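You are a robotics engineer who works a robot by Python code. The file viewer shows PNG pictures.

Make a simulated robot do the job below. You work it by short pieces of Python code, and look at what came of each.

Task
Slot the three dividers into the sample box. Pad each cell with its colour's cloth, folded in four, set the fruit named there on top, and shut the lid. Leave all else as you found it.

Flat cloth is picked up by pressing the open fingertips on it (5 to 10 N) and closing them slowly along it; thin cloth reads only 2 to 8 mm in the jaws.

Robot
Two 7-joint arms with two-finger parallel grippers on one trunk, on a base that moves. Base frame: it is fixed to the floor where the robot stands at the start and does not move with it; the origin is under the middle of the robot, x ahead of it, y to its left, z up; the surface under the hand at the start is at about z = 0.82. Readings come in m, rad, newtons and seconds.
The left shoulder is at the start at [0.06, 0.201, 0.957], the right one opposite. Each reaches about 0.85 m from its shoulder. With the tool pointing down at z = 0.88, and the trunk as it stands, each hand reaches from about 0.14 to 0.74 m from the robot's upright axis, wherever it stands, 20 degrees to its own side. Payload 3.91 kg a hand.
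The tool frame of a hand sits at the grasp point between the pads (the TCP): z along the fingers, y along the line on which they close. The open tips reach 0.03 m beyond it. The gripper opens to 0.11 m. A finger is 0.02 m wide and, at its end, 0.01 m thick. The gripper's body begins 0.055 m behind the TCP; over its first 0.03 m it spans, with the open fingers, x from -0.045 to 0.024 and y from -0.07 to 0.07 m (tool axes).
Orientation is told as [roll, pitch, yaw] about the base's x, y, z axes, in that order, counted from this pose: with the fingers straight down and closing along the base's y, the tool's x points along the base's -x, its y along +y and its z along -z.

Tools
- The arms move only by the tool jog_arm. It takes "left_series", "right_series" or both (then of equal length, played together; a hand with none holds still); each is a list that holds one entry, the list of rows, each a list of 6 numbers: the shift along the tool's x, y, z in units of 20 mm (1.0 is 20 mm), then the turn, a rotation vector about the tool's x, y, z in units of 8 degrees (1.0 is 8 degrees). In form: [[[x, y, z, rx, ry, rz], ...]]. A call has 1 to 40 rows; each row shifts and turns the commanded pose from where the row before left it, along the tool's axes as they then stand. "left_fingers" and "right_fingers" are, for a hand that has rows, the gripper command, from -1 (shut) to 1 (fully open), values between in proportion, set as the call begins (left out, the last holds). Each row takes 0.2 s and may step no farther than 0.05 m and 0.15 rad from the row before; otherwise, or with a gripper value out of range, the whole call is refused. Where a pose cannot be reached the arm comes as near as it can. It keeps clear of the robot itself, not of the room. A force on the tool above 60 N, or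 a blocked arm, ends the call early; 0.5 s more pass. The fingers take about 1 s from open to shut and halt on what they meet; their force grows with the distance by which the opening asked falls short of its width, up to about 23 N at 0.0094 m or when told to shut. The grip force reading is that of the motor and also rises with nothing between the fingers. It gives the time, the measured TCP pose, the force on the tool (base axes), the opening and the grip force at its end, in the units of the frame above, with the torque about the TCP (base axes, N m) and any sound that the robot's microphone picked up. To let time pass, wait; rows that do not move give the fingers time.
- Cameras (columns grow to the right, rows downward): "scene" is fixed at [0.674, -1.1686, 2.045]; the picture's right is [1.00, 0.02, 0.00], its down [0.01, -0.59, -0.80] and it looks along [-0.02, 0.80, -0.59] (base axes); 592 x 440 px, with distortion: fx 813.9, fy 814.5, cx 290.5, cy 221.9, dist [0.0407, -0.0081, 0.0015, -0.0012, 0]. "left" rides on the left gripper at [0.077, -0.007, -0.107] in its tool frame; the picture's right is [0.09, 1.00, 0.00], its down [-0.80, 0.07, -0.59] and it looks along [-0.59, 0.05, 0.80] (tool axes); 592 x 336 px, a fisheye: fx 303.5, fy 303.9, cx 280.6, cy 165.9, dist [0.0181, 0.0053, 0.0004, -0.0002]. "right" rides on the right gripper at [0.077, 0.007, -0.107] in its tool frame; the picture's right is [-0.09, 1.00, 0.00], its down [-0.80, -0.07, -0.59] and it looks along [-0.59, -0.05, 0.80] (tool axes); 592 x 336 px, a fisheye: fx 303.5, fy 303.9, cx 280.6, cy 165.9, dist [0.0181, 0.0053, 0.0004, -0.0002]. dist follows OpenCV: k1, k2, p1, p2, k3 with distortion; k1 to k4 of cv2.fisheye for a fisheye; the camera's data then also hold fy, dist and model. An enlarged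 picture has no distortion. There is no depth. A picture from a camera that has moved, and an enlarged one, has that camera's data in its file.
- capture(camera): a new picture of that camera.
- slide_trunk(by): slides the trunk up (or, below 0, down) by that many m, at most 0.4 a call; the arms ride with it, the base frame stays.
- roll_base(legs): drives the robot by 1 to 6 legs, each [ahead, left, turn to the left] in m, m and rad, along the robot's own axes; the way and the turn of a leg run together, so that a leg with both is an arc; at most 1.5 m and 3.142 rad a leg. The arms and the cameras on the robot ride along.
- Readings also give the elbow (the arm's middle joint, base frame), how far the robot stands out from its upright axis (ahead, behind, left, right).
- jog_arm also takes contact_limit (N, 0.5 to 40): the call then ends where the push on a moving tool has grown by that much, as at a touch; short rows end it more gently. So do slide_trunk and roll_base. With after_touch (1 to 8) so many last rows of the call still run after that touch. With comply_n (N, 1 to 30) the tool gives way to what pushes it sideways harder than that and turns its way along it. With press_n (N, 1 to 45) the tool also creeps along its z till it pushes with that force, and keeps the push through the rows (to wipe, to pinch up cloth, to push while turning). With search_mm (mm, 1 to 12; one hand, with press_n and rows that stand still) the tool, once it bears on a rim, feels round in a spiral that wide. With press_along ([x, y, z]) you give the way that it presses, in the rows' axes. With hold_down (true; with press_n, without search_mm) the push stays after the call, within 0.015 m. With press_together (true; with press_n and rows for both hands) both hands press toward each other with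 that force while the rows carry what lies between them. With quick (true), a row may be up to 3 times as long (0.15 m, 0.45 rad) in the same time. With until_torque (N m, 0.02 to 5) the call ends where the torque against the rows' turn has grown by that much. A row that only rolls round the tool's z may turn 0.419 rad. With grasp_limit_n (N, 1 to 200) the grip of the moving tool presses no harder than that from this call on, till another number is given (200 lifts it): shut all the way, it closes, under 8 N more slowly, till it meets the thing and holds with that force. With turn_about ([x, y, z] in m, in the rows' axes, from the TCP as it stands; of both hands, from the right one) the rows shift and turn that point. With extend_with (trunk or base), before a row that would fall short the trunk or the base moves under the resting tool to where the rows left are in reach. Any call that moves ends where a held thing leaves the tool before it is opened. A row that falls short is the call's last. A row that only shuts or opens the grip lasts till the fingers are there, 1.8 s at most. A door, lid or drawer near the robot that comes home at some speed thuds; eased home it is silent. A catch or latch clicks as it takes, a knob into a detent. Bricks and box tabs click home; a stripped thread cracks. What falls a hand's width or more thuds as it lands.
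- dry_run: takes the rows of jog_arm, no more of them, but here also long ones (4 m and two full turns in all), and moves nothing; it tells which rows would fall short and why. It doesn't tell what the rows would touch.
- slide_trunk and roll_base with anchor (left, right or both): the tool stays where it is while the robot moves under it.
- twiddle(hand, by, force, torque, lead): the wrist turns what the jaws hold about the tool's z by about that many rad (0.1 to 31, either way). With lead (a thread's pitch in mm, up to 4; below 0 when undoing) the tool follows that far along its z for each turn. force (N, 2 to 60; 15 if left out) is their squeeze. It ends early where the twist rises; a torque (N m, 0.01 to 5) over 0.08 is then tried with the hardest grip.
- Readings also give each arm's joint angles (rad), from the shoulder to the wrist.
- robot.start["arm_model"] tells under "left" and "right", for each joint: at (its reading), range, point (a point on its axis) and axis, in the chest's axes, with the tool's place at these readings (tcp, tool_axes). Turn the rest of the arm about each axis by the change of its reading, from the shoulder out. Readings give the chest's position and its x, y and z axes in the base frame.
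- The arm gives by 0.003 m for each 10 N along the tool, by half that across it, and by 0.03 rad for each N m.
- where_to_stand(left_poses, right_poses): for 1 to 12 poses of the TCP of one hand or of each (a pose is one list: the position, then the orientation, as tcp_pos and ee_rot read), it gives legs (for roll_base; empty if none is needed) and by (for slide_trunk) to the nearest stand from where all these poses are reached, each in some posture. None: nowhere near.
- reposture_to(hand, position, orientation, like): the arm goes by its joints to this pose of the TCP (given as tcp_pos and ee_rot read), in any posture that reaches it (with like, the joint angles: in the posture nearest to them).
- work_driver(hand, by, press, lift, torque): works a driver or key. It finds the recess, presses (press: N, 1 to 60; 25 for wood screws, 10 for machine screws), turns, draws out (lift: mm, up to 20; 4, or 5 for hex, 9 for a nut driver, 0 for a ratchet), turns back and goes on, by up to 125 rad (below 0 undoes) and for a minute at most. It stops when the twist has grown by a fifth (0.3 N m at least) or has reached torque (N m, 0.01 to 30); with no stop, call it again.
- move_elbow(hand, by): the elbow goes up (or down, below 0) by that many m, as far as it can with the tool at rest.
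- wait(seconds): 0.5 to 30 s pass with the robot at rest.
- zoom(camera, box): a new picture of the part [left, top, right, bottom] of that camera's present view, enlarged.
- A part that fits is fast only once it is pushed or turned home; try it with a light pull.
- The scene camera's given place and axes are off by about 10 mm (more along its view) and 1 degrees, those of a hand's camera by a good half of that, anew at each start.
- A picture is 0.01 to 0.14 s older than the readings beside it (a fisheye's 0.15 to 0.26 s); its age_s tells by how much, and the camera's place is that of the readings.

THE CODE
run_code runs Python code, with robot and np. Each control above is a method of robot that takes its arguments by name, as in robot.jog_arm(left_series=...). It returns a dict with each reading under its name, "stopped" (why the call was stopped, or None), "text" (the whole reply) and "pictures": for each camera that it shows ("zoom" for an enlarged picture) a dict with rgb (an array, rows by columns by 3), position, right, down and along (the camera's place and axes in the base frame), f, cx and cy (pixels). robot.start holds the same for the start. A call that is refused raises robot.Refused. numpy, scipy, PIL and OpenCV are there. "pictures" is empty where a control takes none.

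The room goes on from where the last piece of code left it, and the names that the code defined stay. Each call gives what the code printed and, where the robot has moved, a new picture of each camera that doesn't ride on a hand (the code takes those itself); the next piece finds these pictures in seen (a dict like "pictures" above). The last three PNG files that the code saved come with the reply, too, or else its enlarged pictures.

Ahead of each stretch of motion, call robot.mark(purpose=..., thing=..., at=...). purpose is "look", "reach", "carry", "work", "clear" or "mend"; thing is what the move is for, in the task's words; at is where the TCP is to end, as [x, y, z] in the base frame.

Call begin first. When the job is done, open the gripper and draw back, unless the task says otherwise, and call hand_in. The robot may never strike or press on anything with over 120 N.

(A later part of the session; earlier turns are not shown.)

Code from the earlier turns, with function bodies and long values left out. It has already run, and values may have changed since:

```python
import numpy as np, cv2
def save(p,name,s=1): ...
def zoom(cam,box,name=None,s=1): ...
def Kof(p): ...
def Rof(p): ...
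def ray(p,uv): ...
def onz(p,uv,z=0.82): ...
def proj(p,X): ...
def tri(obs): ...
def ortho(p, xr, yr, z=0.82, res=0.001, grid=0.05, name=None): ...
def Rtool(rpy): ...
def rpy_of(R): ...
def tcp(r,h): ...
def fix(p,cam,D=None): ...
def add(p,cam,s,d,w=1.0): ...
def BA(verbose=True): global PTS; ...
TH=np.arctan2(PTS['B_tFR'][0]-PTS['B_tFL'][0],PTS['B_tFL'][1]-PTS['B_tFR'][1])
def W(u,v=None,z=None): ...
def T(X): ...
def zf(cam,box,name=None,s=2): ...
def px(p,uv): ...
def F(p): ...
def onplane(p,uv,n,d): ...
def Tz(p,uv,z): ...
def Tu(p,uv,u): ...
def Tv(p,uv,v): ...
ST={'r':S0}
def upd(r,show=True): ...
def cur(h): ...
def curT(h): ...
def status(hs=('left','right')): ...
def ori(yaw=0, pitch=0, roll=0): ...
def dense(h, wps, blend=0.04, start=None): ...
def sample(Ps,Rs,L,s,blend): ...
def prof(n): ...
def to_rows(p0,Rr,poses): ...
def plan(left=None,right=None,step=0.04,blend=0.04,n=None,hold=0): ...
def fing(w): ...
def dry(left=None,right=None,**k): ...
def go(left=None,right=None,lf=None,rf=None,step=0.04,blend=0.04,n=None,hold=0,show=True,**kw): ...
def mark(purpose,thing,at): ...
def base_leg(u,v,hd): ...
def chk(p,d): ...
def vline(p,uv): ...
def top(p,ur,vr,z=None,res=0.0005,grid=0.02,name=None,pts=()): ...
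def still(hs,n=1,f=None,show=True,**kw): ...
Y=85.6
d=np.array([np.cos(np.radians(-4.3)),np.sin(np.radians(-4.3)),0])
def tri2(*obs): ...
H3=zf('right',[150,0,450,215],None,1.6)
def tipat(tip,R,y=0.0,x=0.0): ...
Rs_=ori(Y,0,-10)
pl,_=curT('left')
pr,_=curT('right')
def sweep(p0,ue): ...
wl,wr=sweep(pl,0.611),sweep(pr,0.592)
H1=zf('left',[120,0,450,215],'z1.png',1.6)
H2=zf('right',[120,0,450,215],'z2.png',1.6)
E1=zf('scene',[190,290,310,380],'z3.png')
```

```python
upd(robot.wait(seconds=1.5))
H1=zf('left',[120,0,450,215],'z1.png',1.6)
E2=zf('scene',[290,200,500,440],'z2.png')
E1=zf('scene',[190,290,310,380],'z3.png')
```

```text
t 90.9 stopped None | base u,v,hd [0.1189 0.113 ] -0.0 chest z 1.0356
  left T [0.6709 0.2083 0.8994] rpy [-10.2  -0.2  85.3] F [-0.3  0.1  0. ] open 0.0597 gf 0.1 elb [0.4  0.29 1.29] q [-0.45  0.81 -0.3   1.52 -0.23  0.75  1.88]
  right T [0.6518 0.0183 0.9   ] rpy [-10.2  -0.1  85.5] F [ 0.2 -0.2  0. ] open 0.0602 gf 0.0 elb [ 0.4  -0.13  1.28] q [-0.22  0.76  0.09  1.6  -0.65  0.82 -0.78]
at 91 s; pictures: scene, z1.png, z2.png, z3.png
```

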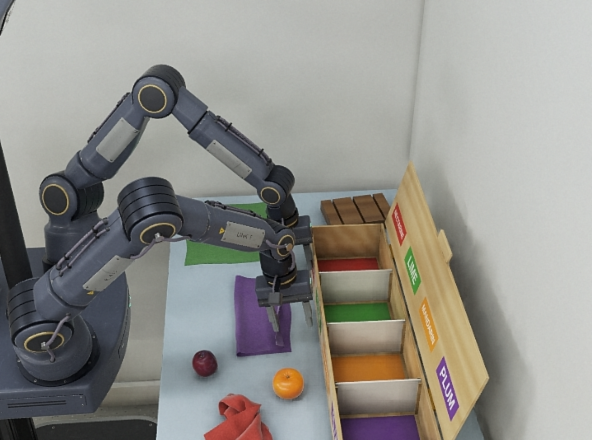

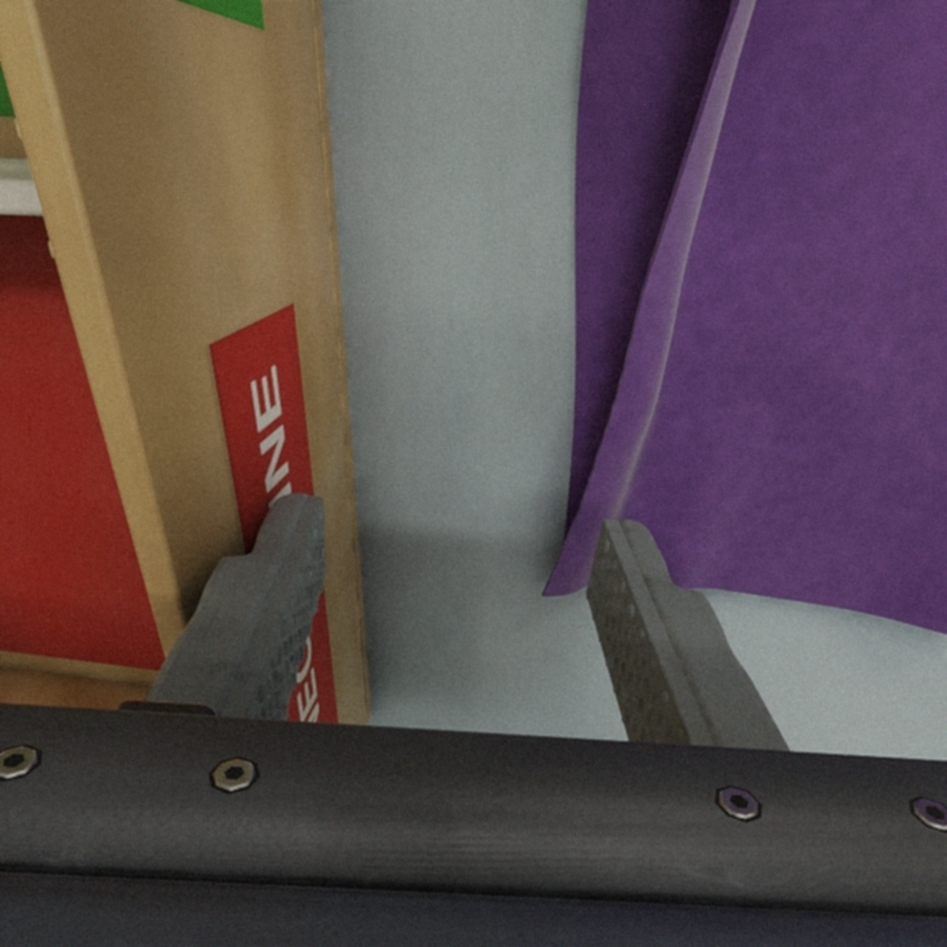

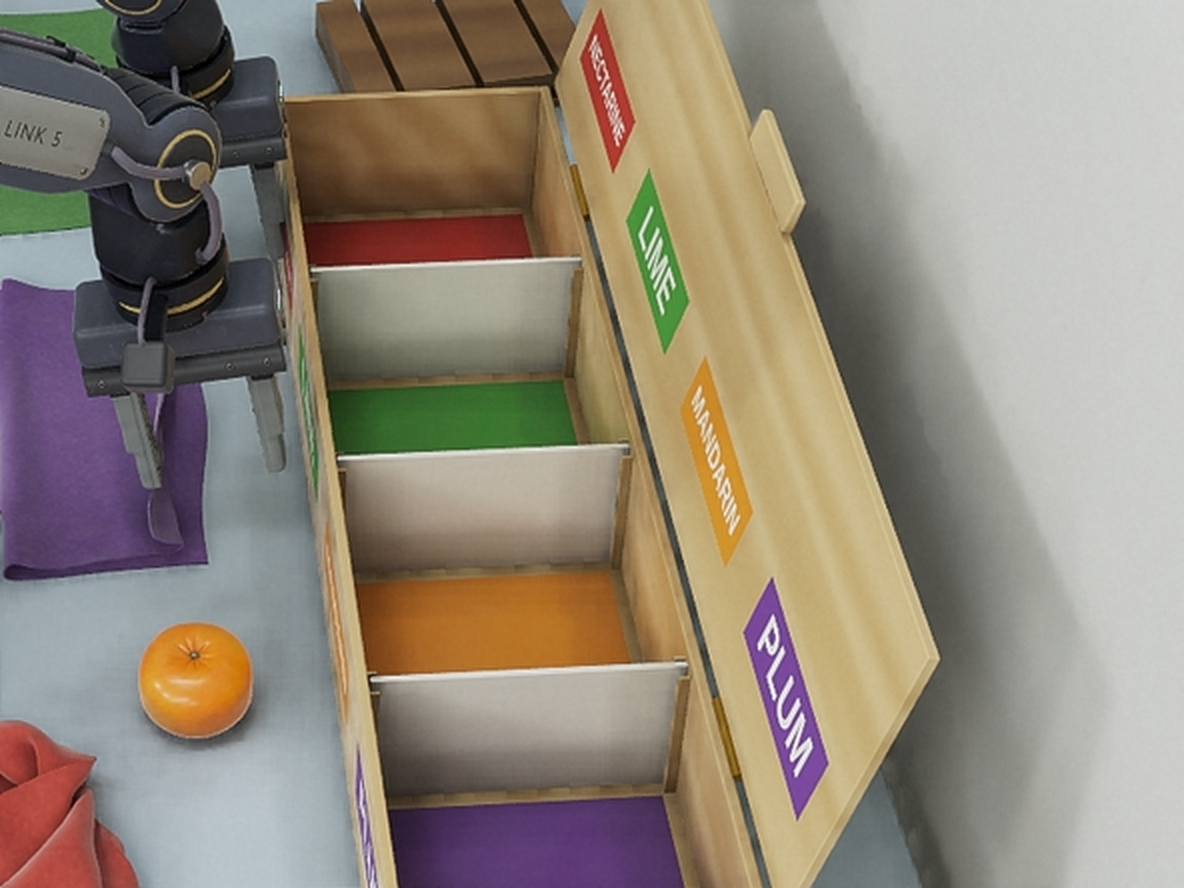

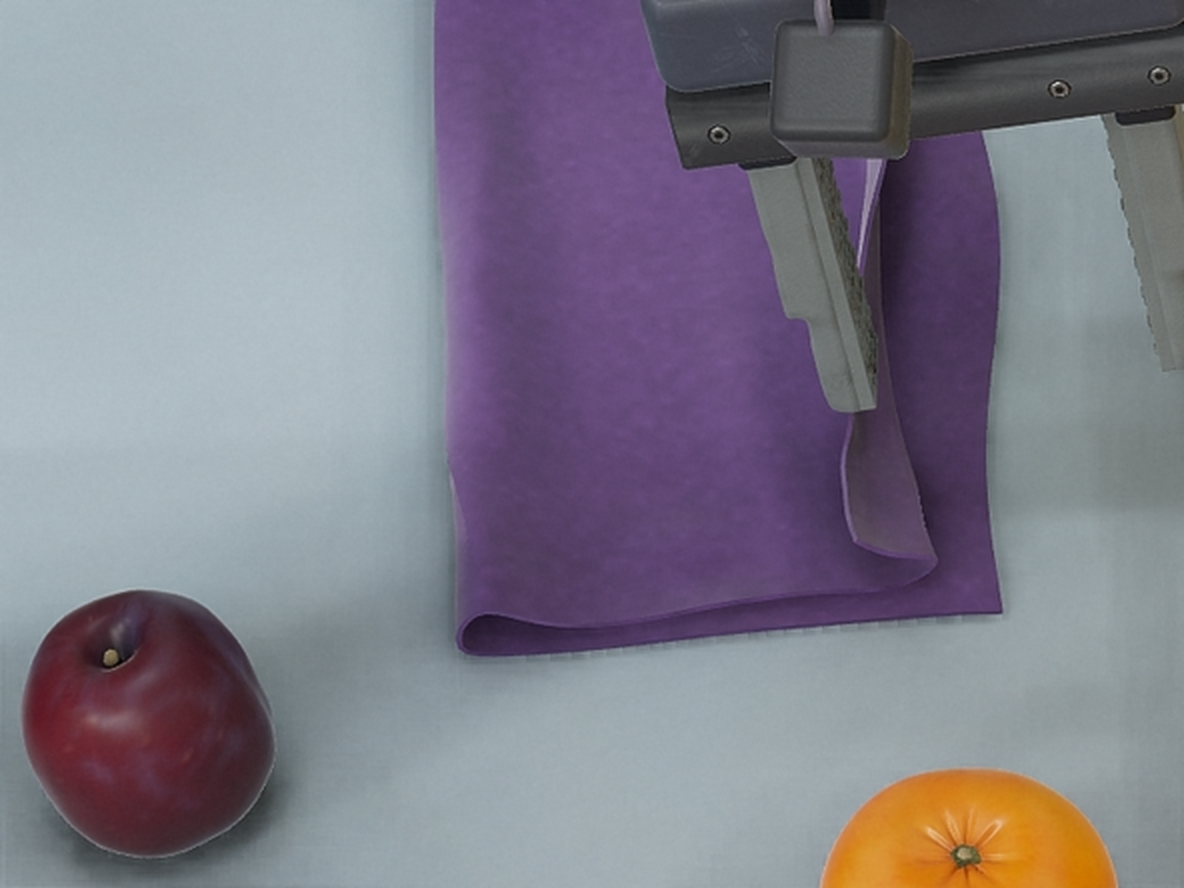

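```python
print('backleft',Tz(E2,[(550,87),(285,97)],0.918),'div ends',Tz(E2,[(581,261),(628,447),(687,664),(309,270),(338,458),(370,678)],0.9135))
print('front bottom (left cam)',Tz(H1,[(322,10),(345,350),(370,705)],0.8205))
print('lid corner',Tv(E2,[(933,657)],-0.358))
print('flap base',Tz(H1,[(620,520),(650,420),(700,170),(745,10)],0.825),'far edge',Tz(H1,[(568,520),(576,250),(585,10)],0.821))
print('right',Tz(E1,[(935,568),(1001,611),(460,645)],0.823),Tz(E1,[(855,540),(843,470)],0.838))
def grid_box(x,y,z,s=0.005):
    a=[np.linspace(r[0],r[1],max(2,int(np.ceil((r[1]-r[0])/s))+1)) for r in (x,y,z)]
    g=np.stack(np.meshgrid(*a,indexing='ij'),-1); m=np.ones(g.shape[:3],bool); m[1:-1,1:-1,1:-1]=False
    return g[m]
BODY=np.vstack([grid_box((-.023,.023),(-.057,.057),(-.105,-.055)),grid_box((-.046,-.02),(-.025,.025),(-.102,-.056)),grid_box((.065,.103),(-.022,.022),(-.132,-.092)),grid_box((-.036,.036),(-.036,.036),(-.17,-.105),.01),grid_box((-.045,.045),(-.045,.045),(-.25,-.17),.012)])
def hand_pts(w):
    f=np.vstack([grid_box((-.01,.01),(w/2,w/2+.0105),(0,.03),.004),grid_box((-.011,.011),(w/2,w/2+.0155),(-.044,0),.004),grid_box((-.013,.013),(w/2,w/2+.017),(-.056,-.043))])
    return np.vstack([f,f*[1,-1,1],BODY])
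BOX=dict(c=np.array([0.8015,-0.027]),a=np.radians(-0.55),lid=105.2)
FRUIT=dict(plum=([0.467,-0.054,0.846],0.028),mandarin=([0.637,-0.119,0.845],0.031),lime=([0.452,-0.372,0.844],0.028),nectarine=([0.665,-0.43,0.851],0.033))
def sd_box(X,lo,hi):
    q=np.maximum(np.array(lo)-X,X-np.array(hi)); return np.linalg.norm(np.maximum(q,0),axis=1)+np.minimum(q.max(1),0)
def inbox(X):
    c,s=np.cos(BOX['a']),np.sin(BOX['a']); d=X[:,:2]-BOX['c']; return np.c_[c*d[:,0]+s*d[:,1],-s*d[:,0]+c*d[:,1],X[:,2]]
def frombox(a,b,z):
    c,s=np.cos(BOX['a']),np.sin(BOX['a']); return np.array([BOX['c'][0]+c*a-s*b,BOX['c'][1]+s*a+c*b,z])
def dists(X):
    B=inbox(X); o={}
    o['front']=sd_box(B,[-.088,-.331,.8],[-.082,.331,.9185]).min(); o['back']=sd_box(B,[.082,-.331,.8],[.088,.331,.9185]).min()
    o['ends']=min(sd_box(B,[-.088,.325,.8],[.088,.331,.9185]).min(),sd_box(B,[-.088,-.331,.8],[.088,-.325,.9185]).min())
    o['div']=min(sd_box(B,[-.082,v-.002,.8],[.082,v+.002,.914]).min() for v in (-.1637,0,.1637))
    a=np.radians(BOX['lid']); e=np.array([-np.cos(a),np.sin(a)]); n=np.array([np.sin(a),np.cos(a)]); d=B[:,[0,2]]-[.091,.918]
    Lq=np.c_[d@e,B[:,1],d@n]
    o['lid']=min(sd_box(Lq,[0,-.331,0],[.18,.331,.006]).min(),sd_box(Lq,[.18,-.04,0],[.205,.04,.008]).min())
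    o['wallL']=(0.625-X[:,1]).min(); o['wallB']=(1.015-X[:,0]).min(); o['table']=(X[:,2]-0.82).min()
    o['rack']=sd_box(X,[.765,.385,.8],[.955,.54,.85]).min()
    for k,(c,r) in FRUIT.items(): o[k]=np.linalg.norm(X-c,axis=1).min()-r
    return o
def clear(left=None,right=None,lw=None,rw=None,lim=0.02,**k):
    plan(left,right,step=0.006,blend=k.get('blend',0.04)); PO=ST['plan']; res={}
    ws={'left':lw,'right':rw}
    for h,po in PO.items():
        w=ws[h] if ws[h] is not None else ST['r'][h+'_opening']; Hp=hand_pts(w); m={}
        for i,(p,R) in enumerate(po):
            for kk,v in dists(p+Hp@R.T).items():
                if kk not in m or v<m[kk][0]: m[kk]=(v,round(i/len(po),2))
        res[h]=m; print(h,{kk:(round(float(v[0]),4),v[1]) for kk,v in m.items() if v[0]<lim})
    from scipy.spatial import cKDTree
    n=len(list(PO.values())[0]); dm=9
    for i in range(0,n,2):
        c=[]
        for h in ('left','right'):
            p,R=PO[h][i] if h in PO else curT(h); w=ws[h] if ws[h] is not None else ST['r'][h+'_opening']; c.append(p+hand_pts(w)[::3]@R.T)
        dm=min(dm,cKDTree(c[0]).query(c[1])[0].min())
    print('hand-hand',round(dm,3))
    return res
p,R=curT('left'); print(dists(p+hand_pts(0.06)@R.T))
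```

```text
backleft [[0.896  0.3043 0.918 ]
 [0.7251 0.3067 0.918 ]] div ends [[ 0.8862  0.1338  0.9135]
 [ 0.8837 -0.0291  0.9135]
 [ 0.8834 -0.1916  0.9135]
 [ 0.7233  0.1379  0.9135]
 [ 0.7225 -0.0255  0.9135]
 [ 0.7208 -0.1887  0.9135]]
front bottom (left cam) [[0.716  0.1109 0.8205]
 [0.717  0.1786 0.8205]
 [0.7185 0.3023 0.8205]]
lid corner [ 0.9407 -0.358   1.0899]
flap base [[0.6392 0.2191 0.825 ]
 [0.6356 0.1909 0.825 ]
 [0.6338 0.1379 0.825 ]
 [0.6305 0.1126 0.825 ]] far edge [[0.6536 0.2222 0.821 ]
 [0.6584 0.1537 0.821 ]
 [0.6609 0.1117 0.821 ]]
right [[ 0.6383  0.0031  0.823 ]
 [ 0.6516 -0.011   0.823 ]
 [ 0.5353 -0.0123  0.823 ]] [[ 0.6208 -0.0023  0.838 ]
 [ 0.6195  0.0193  0.838 ]]
{'front': np.float64(-0.0009370046714179819), 'back': np.float64(0.16906299532858202), 'ends': np.float64(0.06717403721425212), 'div': np.float64(0.054584287076474315), 'lid': np.float64(0.17869654325683118), 'wallL': np.float64(0.36528527936695465), 'wallB': np.float64(0.29601955422912263), 'table': np.float64(0.04267317972465745), 'rack': np.float64(0.17909073822957636), 'plum': np.float64(0.23807030000541432), 'mandarin': np.float64(0.23676179578796838), 'lime': np.float64(0.5019051251761599), 'nectarine': np.float64(0.5206260355750276)}
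at 91 s; pictures: none, as the robot has not moved
```

```python
BOX.update(c=np.array([0.8026,-0.027]),a=np.radians(-0.65))
Rs_=ori(88,0,-15)
wl=[tipat([u,0.208,z],Rs_) for u,z in ((0.622,0.862),(0.617,0.829),(0.643,0.827),(0.650,0.8245),(0.650,0.8245),(0.645,0.86))]
wr=[tipat([u,0.018,z],Rs_) for u,z in ((0.600,0.862),(0.606,0.828),(0.630,0.835),(0.647,0.829),(0.648,0.8245),(0.643,0.86))]
wl[3]=tipat([0.649,0.208,0.826],Rs_)
res=clear(wl,wr,lw=0.0,rw=0.0,blend=0.004)
if res['left']['front'][0]>0.008:
    mark('mend','purple cloth',wl[-1][0])
    go(left=wl,right=wr,lf=0.0,rf=0.0,step=0.011,blend=0.004)
    H1=zf('left',[120,0,450,215],'z1.png',1.6)
    H2=zf('right',[120,0,450,215],'z2.png',1.6)
    E1=zf('scene',[190,270,320,380],'z3.png')
```

```text
left {'table': (0.0024, 0.75)}
right {'table': (0.0029, 0.75)}
hand-hand 0.041
t 95.2 stopped None | base u,v,hd [0.1189 0.113 ] -0.0 chest z 1.0356
  left T [0.6381 0.2085 0.8883] rpy [-14.6  -0.1  87.8] F [-0.2 -0.1 -0.1] open 0.0 gf 18.1 elb [0.38 0.28 1.31] q [-0.56  0.76 -0.39  1.73 -0.26  0.55  1.99]
  right T [0.6357 0.0182 0.889 ] rpy [-14.9   0.2  87.8] F [ 0.1 -0.2  0. ] open 0.0 gf 18.4 elb [ 0.39 -0.12  1.29] q [-0.26  0.72  0.04  1.74 -0.76  0.67 -0.69]
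   ["left joints allow a turn about the tool's z of: [5.585, -2.094]", "right joints allow a turn about the tool's z of: [5.061, -2.618]"]
at 95 s; pictures: scene, z1.png, z2.png, z3.png
```

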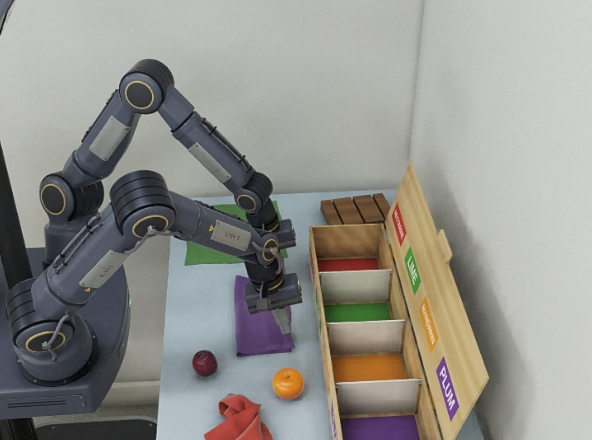

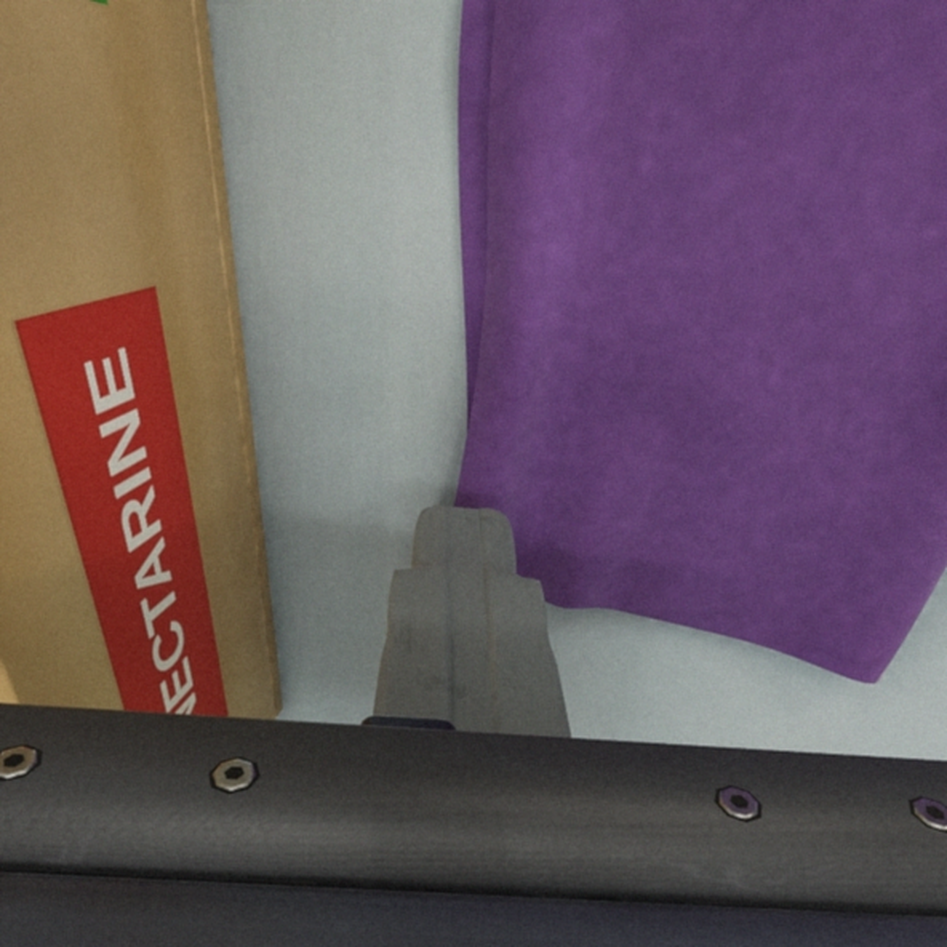

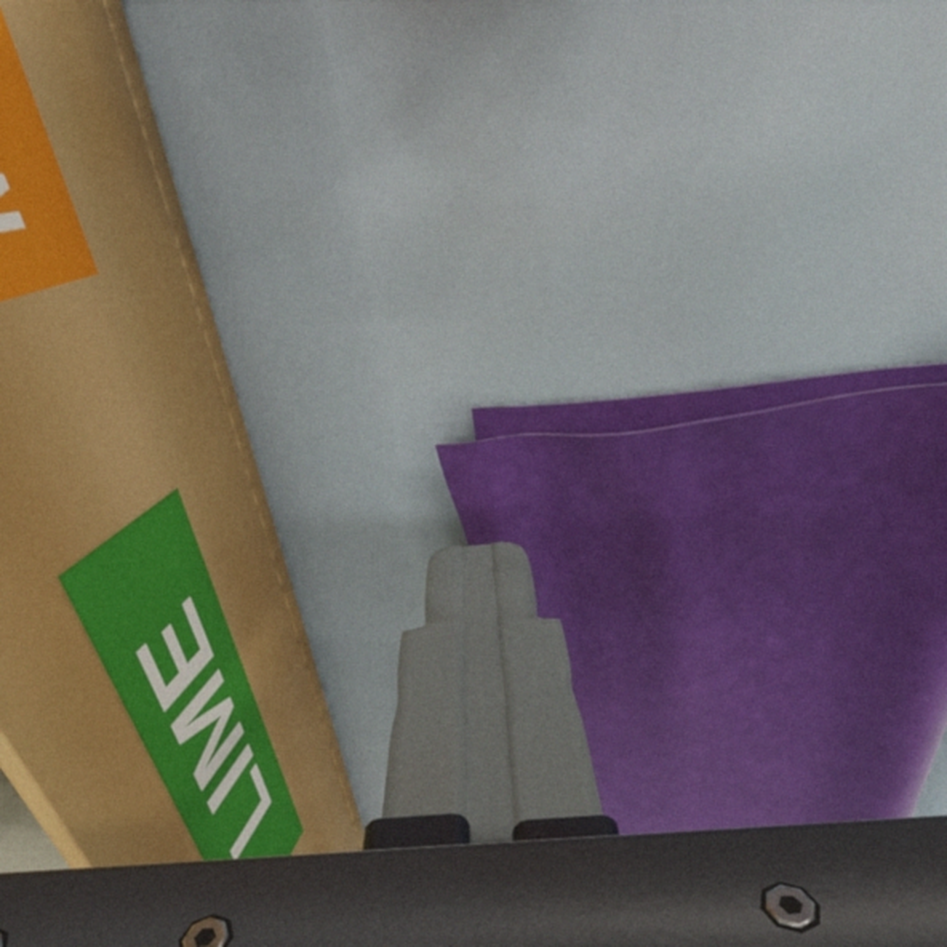

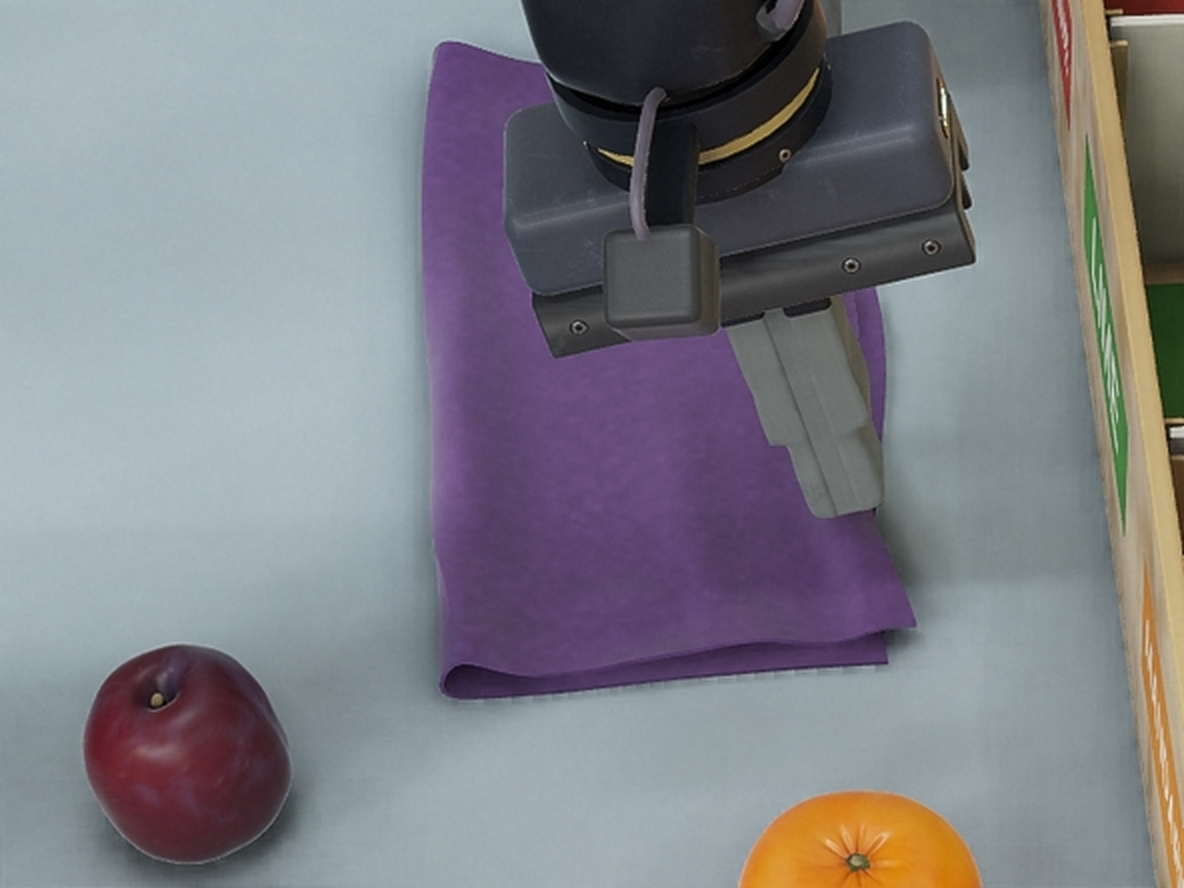

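```python
print('right end',Tz(E1,[(450,698),(888,662)],0.821),Tz(E1,[(916,627)],0.826),Tz(H2,[(472,408)],0.821),Tz(H2,[(436,445)],0.826))
print('left end',Tz(H1,[(872,683)],0.829),Tz(H1,[(560,607),(700,635)],0.823),Tz(E1,[(445,42)],0.831))
print('fold edge',Tz(E1,[(422,200),(428,400),(436,570)],0.826))
g=np.array([0.596,0.116,0.856])
wl=[([0.60,0.27,0.95],ori(88)),([0.53,0.40,0.98],ori(88))]
wr=[([0.61,0.04,0.91],ori(60)),(g+[0,0,0.04],ori(-1)),(g,ori(-1))]
res=clear(wl,wr,lw=0.04,rw=0.05)
mark('reach','purple cloth',g)
go(left=wl,right=wr,lf=0.04,rf=0.05,blend=0.03)
still(['right'],3,press_n=8)
H2=zf('right',[60,0,520,215],'z2.png',1.6)
E1=zf('scene',[190,250,320,380],'z3.png')
```

```text
right end [[ 0.537  -0.0134  0.821 ]
 [ 0.6521 -0.0091  0.821 ]] [ 0.6601 -0.0018  0.826 ] [ 0.6513 -0.0068  0.821 ] [0.66   0.0002 0.826 ]
left end [0.5392 0.2445 0.829 ] [[0.6238 0.2416 0.823 ]
 [0.5839 0.2428 0.823 ]] [0.5416 0.2431 0.831 ]
fold edge [[0.5335 0.1792 0.826 ]
 [0.5336 0.0957 0.826 ]
 [0.5344 0.0293 0.826 ]]
left {}
right {'table': (0.006, 0.99)}
hand-hand 0.041
t 99.3 stopped None | base u,v,hd [0.1189 0.113 ] -0.0 chest z 1.0351
  left T [0.5283 0.3991 0.9794] rpy [-0.2  0.  88.1] F [ 0.1 -0.   0.1] open 0.04 gf 0.1 elb [0.26 0.41 1.35] q [-0.28  0.26 -0.42  1.87 -0.29  1.01  1.56]
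  right T [0.5955 0.1162 0.8559] rpy [ 0.1  0.1 -1. ] F [-0.  -0.3  0.2] open 0.05 gf 0.0 elb [ 0.41 -0.02  1.27] q [-0.57  0.94 -0.18  1.55 -0.23  0.83  0.64]
   ["left joints allow a turn about the tool's z of: [4.712, -2.618]", "right joints allow a turn about the tool's z of: [3.142, -4.189]"]
t 100.2 stopped None | base u,v,hd [0.1189 0.113 ] -0.0 chest z 1.0354
  left T [0.5279 0.399  0.9796] rpy [-0.2  0.  88.1] F [0. 0. 0.] open 0.04 gf 0.1 elb [0.26 0.41 1.35] q [-0.28  0.26 -0.42  1.87 -0.29  1.01  1.56]
  right T [0.5961 0.1172 0.8519] rpy [ 0.1 -0.1 -1. ] F [-1.7 -0.8 11. ] open 0.0503 gf 0.0 elb [ 0.41 -0.02  1.27] q [-0.56  0.95 -0.18  1.55 -0.23  0.82  0.64]
   ["right joints allow a turn about the tool's z of: [3.142, -4.189]"]
at 100 s; pictures: scene, z2.png, z3.png
```

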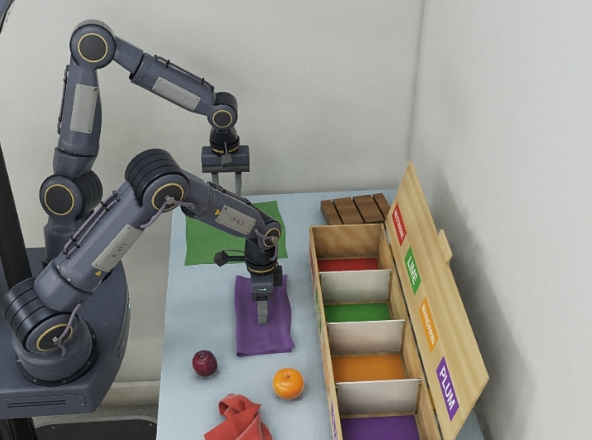

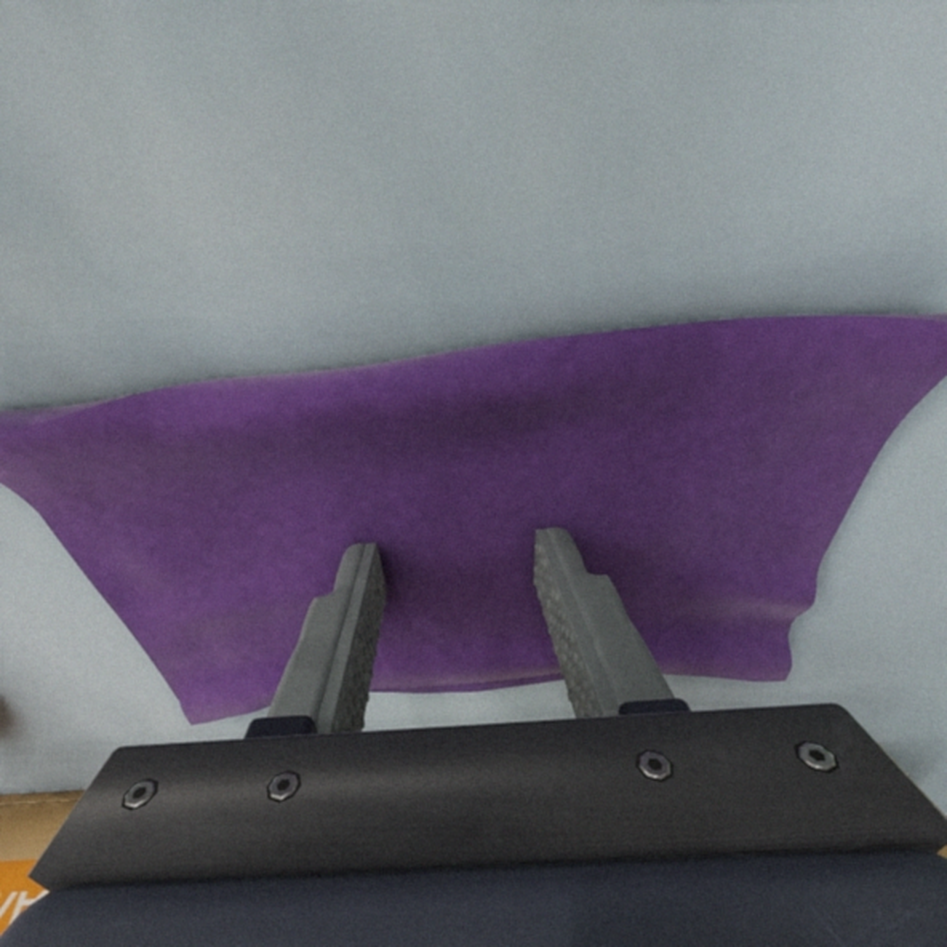

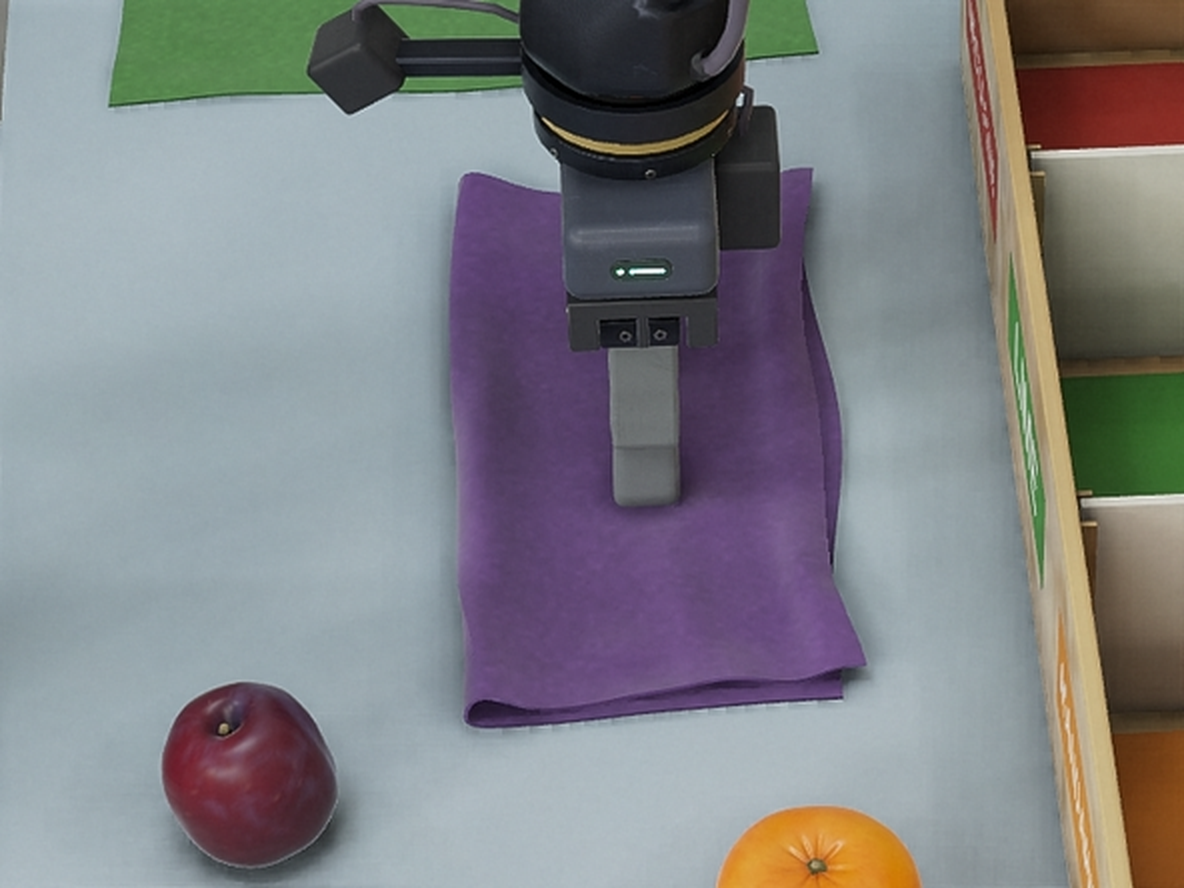

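```python
mark('work','purple cloth',curT('right')[0])
for f in (0.035,0.02):
    r=still(['right'],1,f=f,press_n=8,show=False); print(r['time_s'],r['right_opening'],r['right_force'])
r=still(['right'],1,f=0.0,press_n=8)
H2=zf('right',[100,0,480,215],'z2.png',1.6)
E1=zf('scene',[190,250,320,380],'z3.png')
```

```text
101.6 0.035 [0.4, -0.7, 8.4]
102.6 0.0205 [1.1, -0.6, 8.5]
t 103.7 stopped None | base u,v,hd [0.1189 0.113 ] -0.0 chest z 1.0352
  left T [0.5282 0.3991 0.9796] rpy [-0.2  0.  88.1] F [-0.2  0.   0.2] open 0.04 gf 0.1 elb [0.26 0.41 1.35] q [-0.28  0.26 -0.42  1.87 -0.29  1.01  1.56]
  right T [0.5967 0.1177 0.852 ] rpy [ 0.1 -0.2 -1.1] F [0.1 0.3 8.2] open 0.0083 gf 22.7 elb [ 0.41 -0.02  1.27] q [-0.57  0.95 -0.18  1.55 -0.23  0.81  0.64]
   ["right joints allow a turn about the tool's z of: [3.142, -4.189]"]
at 104 s; pictures: scene, z2.png, z3.png
```

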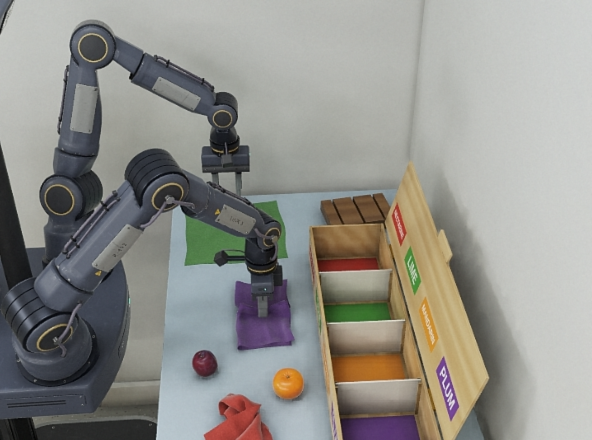

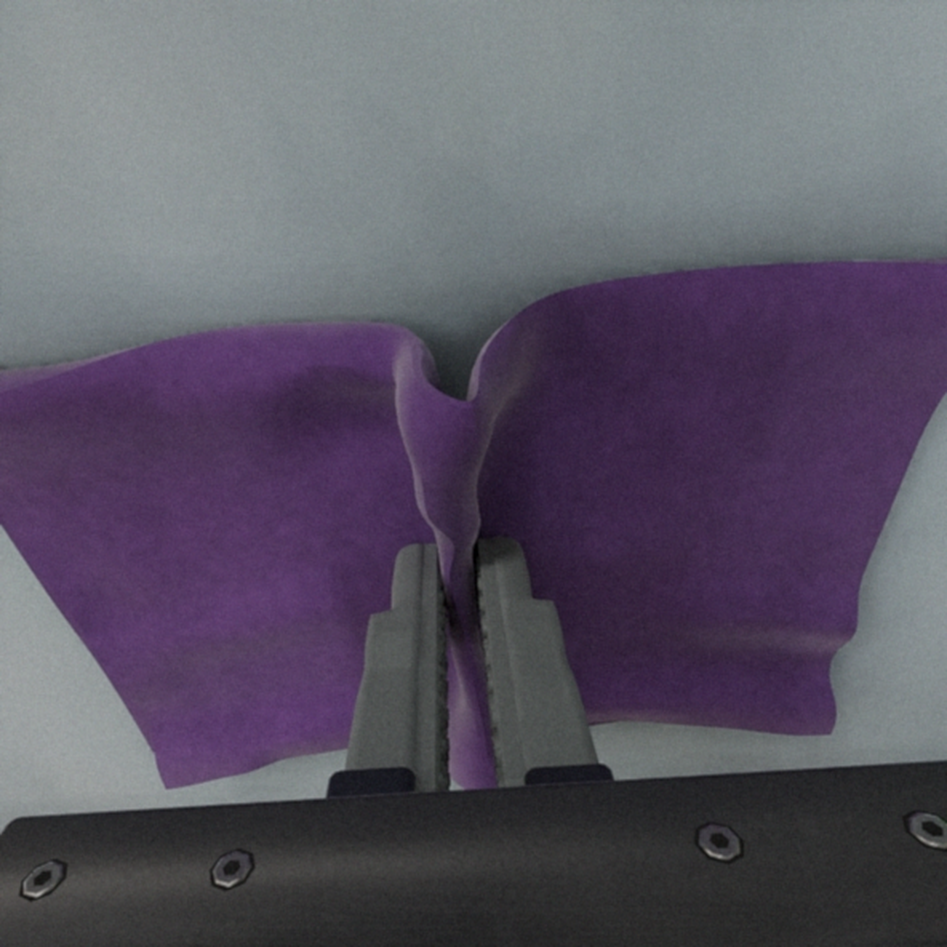

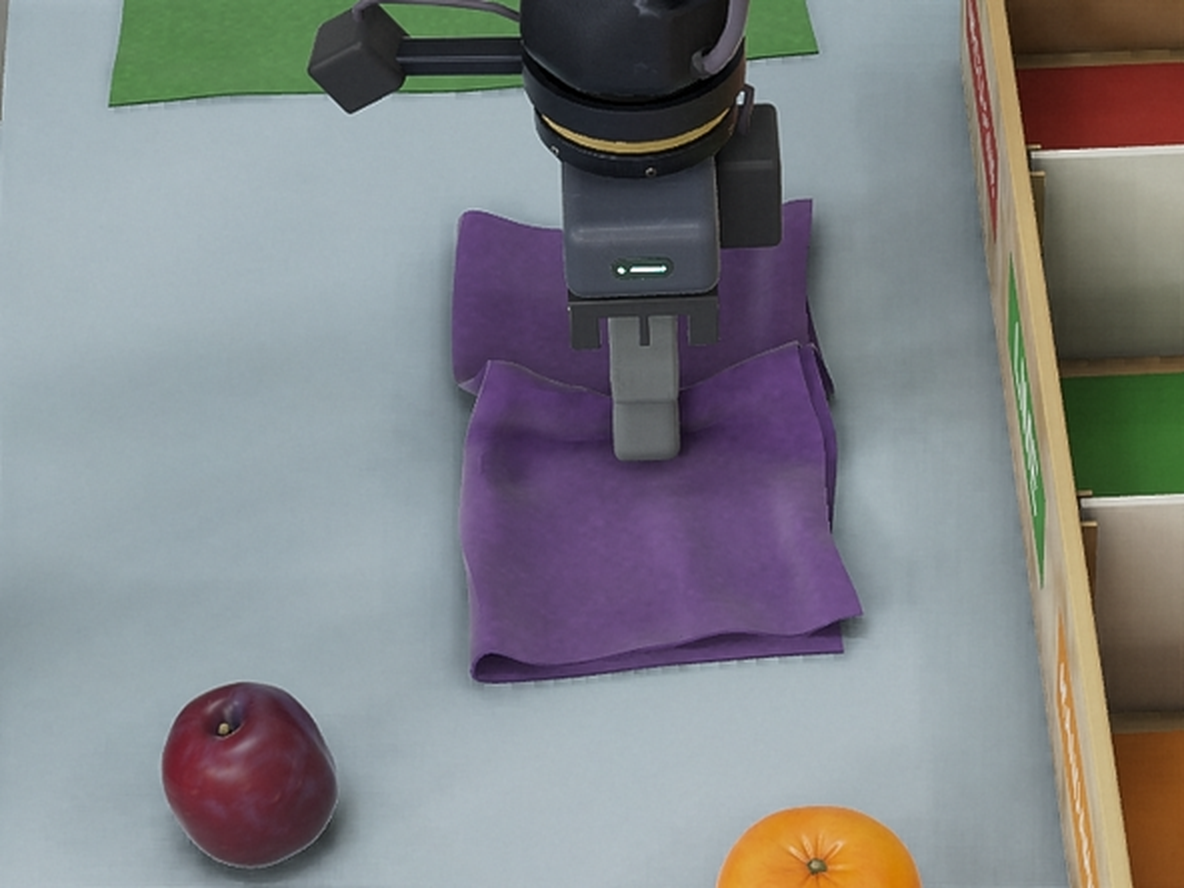

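```python
p,R=curT('right')
mark('carry','purple cloth',[0.80,-0.30,0.866])
go(right=[([p[0],p[1],0.98],None),([p[0]+0.005,p[1]-0.06,1.065],ori(-0.65))],step=0.025,blend=0.03)
H2=zf('right',[150,0,450,215],'z2.png',1.6)
E1=zf('scene',[190,190,320,340],'z3.png')
```

```text
t 106.6 stopped None | base u,v,hd [0.1189 0.113 ] -0.0 chest z 1.0351
  left T [0.5284 0.3989 0.9796] rpy [-0.2  0.  88.1] F [-0.1  0.1  0.1] open 0.04 gf 0.1 elb [0.26 0.41 1.35] q [-0.28  0.26 -0.42  1.87 -0.29  1.01  1.56]
  right T [0.6016 0.0573 1.0619] rpy [-0.4  0.5 -0.5] F [-0.2 -0.1 -0.2] open 0.0032 gf 22.9 elb [ 0.33 -0.09  1.33] q [-0.59  0.59 -0.18  1.36 -0.23  1.36  0.51]
   ["right joints allow a turn about the tool's z of: [3.316, -3.84]"]
at 107 s; pictures: scene, z2.png, z3.png
```

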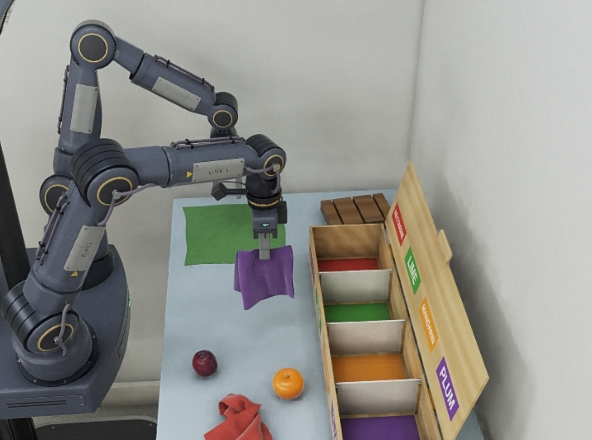

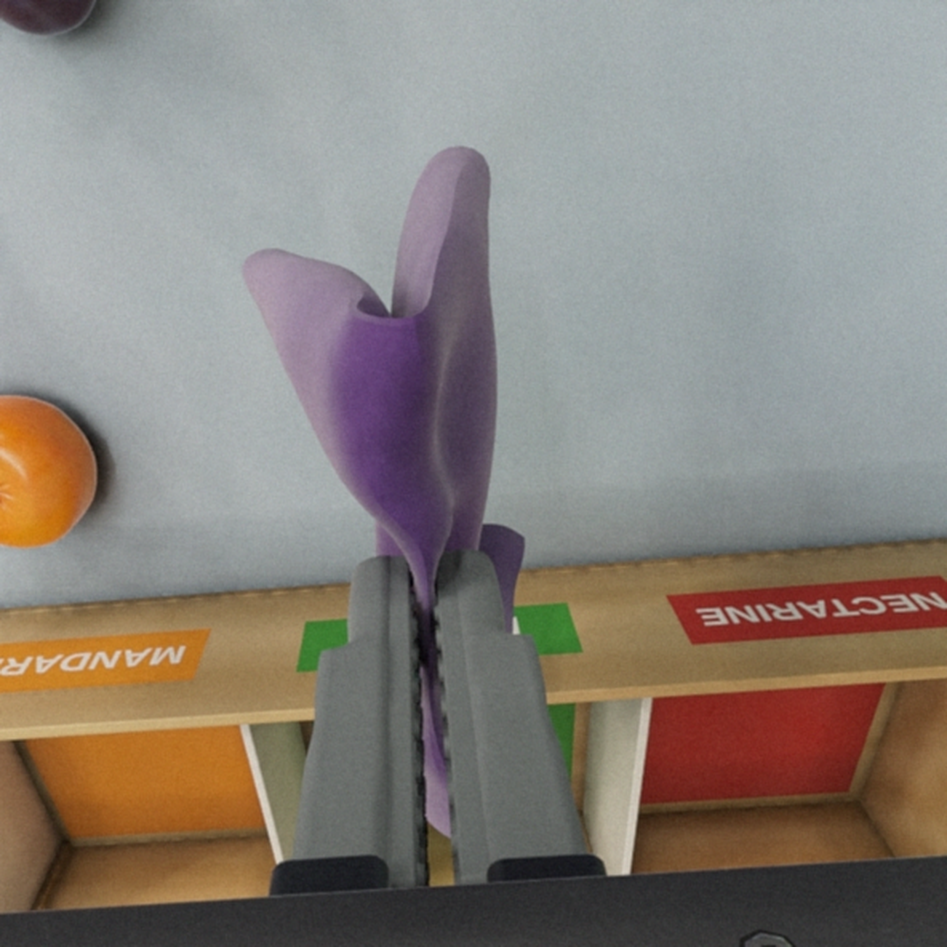

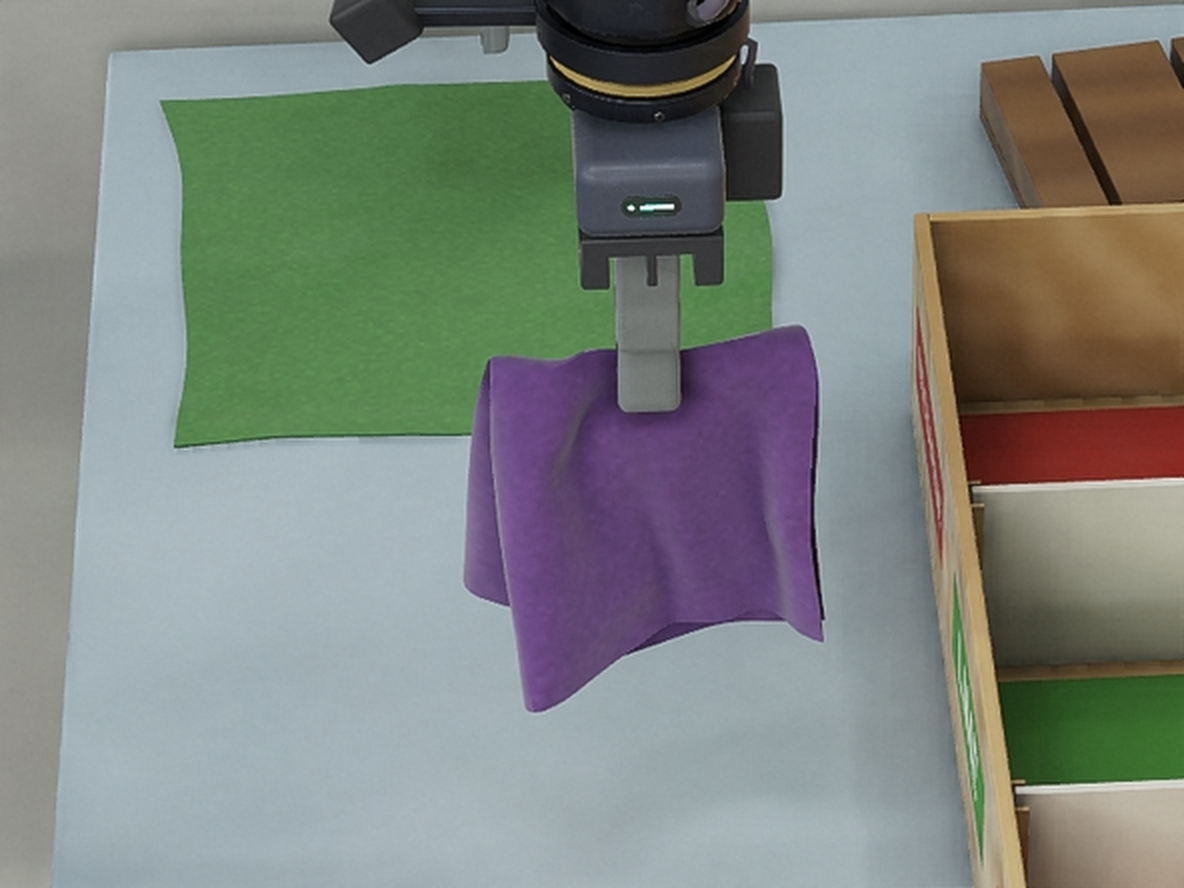

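```python
p,R=curT('right')
a=tri2((H2,(258,258)),(E1,(538,706))); b=tri2((H2,(463,155)),(E1,(472,586))); c=tri2((H2,(390,318)),(E1,(492,360)))
print(a[0]-p,a[1],b[0]-p,b[1],c[0]-p,c[1])
print(Tz(H2,[(522,535),(485,526),(378,540)],p[2]-0.135)-p)
print(Tv(E1,[(822,640),(803,327)],p[1])-p)
for v in (-0.30,-0.28): print(robot.where_to_stand(right_poses=[list(W(0.80,v,1.06))+[0,0,TH],list(W(0.80,-0.235,0.862))+[0,0,TH]])['text'])
```

```text
[-0.0444 -0.0397 -0.1376] [0.002, 0.002] [-0.0644  0.016  -0.1283] [0.0004, 0.0004] [-0.053  -0.0013 -0.0132] [0.0003, 0.0003]
[[ 0.0418  0.0303 -0.135 ]
 [ 0.0374  0.0183 -0.135 ]
 [ 0.0391 -0.0169 -0.135 ]]
[[ 0.0603 -0.     -0.1483]
 [ 0.0538 -0.     -0.0062]]
legs: [[0.15, -0.075, 0.0]]
by: 0.1
legs: [[0.15, -0.075, 0.0]]
by: 0.1
at 107 s; pictures: scene
```

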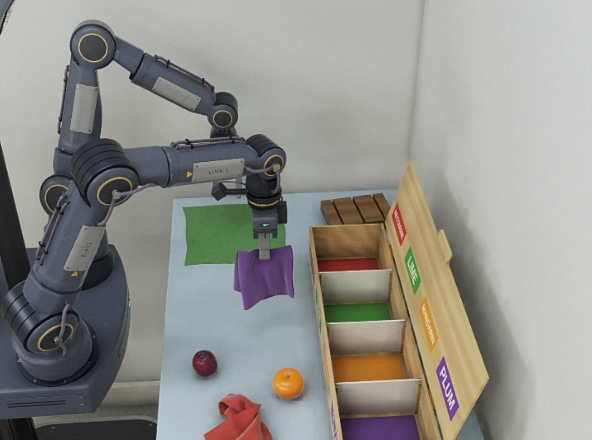

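```python
upd(robot.roll_base(legs=[base_leg(0.167,0.11,0)]),False); status(['right'])
Rb=ori(np.degrees(BOX['a']))
def lay(bdiv,sg,pts,a=0.0):
    return [(frombox(a,bdiv+sg*dv,z+0.03),Rb) for dv,z in pts]
wr=[([0.72,-0.02,1.07],Rb)]+lay(-0.1637,-1,[(-0.085,1.035),(-0.035,0.985),(0.012,0.945),(0.055,0.878),(0.09,0.852)],0.002)
dry(right=wr,step=0.03); res=clear(right=wr+lay(-0.1637,-1,[(0.125,0.838)],0.002),rw=0.004,blend=0.02)
```

```text
t 108.0 stopped None | base u,v,hd [0.1623 0.1113] -0.2 chest z 1.0351
  right T [0.6499 0.0545 1.0615] rpy [-0.4  0.5 -0.5] F [ 0.1  0.1 -0.1] open 0.0032 gf 23.0 elb [ 0.38 -0.09  1.33] q [-0.59  0.59 -0.18  1.36 -0.23  1.36  0.5 ]
18 rows: every row is in reach
right {'ends': (0.0045, 0.99), 'div': (0.0147, 0.73), 'table': (0.018, 0.99)}
hand-hand 0.186
at 108 s; pictures: scene
```

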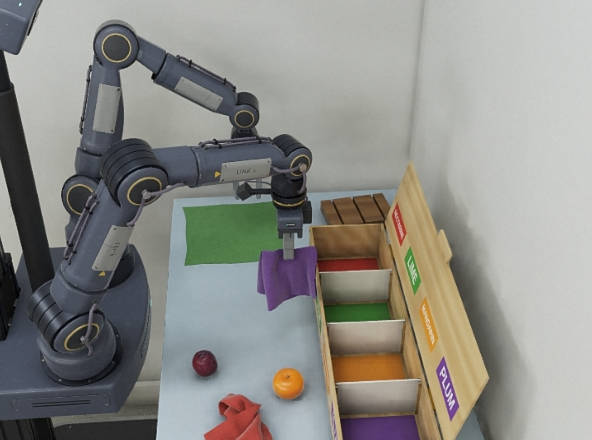

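```python
wr=[([0.70,0.02,1.078],Rb)]+lay(-0.1637,-1,[(-0.095,1.043),(-0.035,0.985),(0.012,0.945),(0.058,0.88)],0.002)
dry(right=wr,step=0.028,blend=0.02)
go(right=wr,step=0.028,blend=0.02)
H2=zf('right',[150,0,470,215],'z2.png',1.6)
E1=zf('scene',[310,330,450,440],'z3.png')
```

```text
18 rows: every row is in reach
t 113.5 stopped None | base u,v,hd [0.1622 0.1113] -0.2 chest z 1.0352
  left T [0.5752 0.3952 0.9798] rpy [-0.2  0.  88.1] F [ 0.1 -0.1  0. ] open 0.04 gf 0.2 elb [0.31 0.4  1.35] q [-0.28  0.25 -0.42  1.87 -0.29  1.01  1.56]
  right T [ 0.8012 -0.2495  0.9093] rpy [ 0.2  0.  -0.5] F [-0.2 -0.1  0. ] open 0.0032 gf 23.3 elb [ 0.5  -0.19  1.2 ] q [ 0.13  0.99 -0.19  0.78 -0.18  1.31 -0.19]
   ["right joints allow a turn about the tool's z of: [3.491, -2.967]"]
at 114 s; pictures: scene, z2.png, z3.png
```

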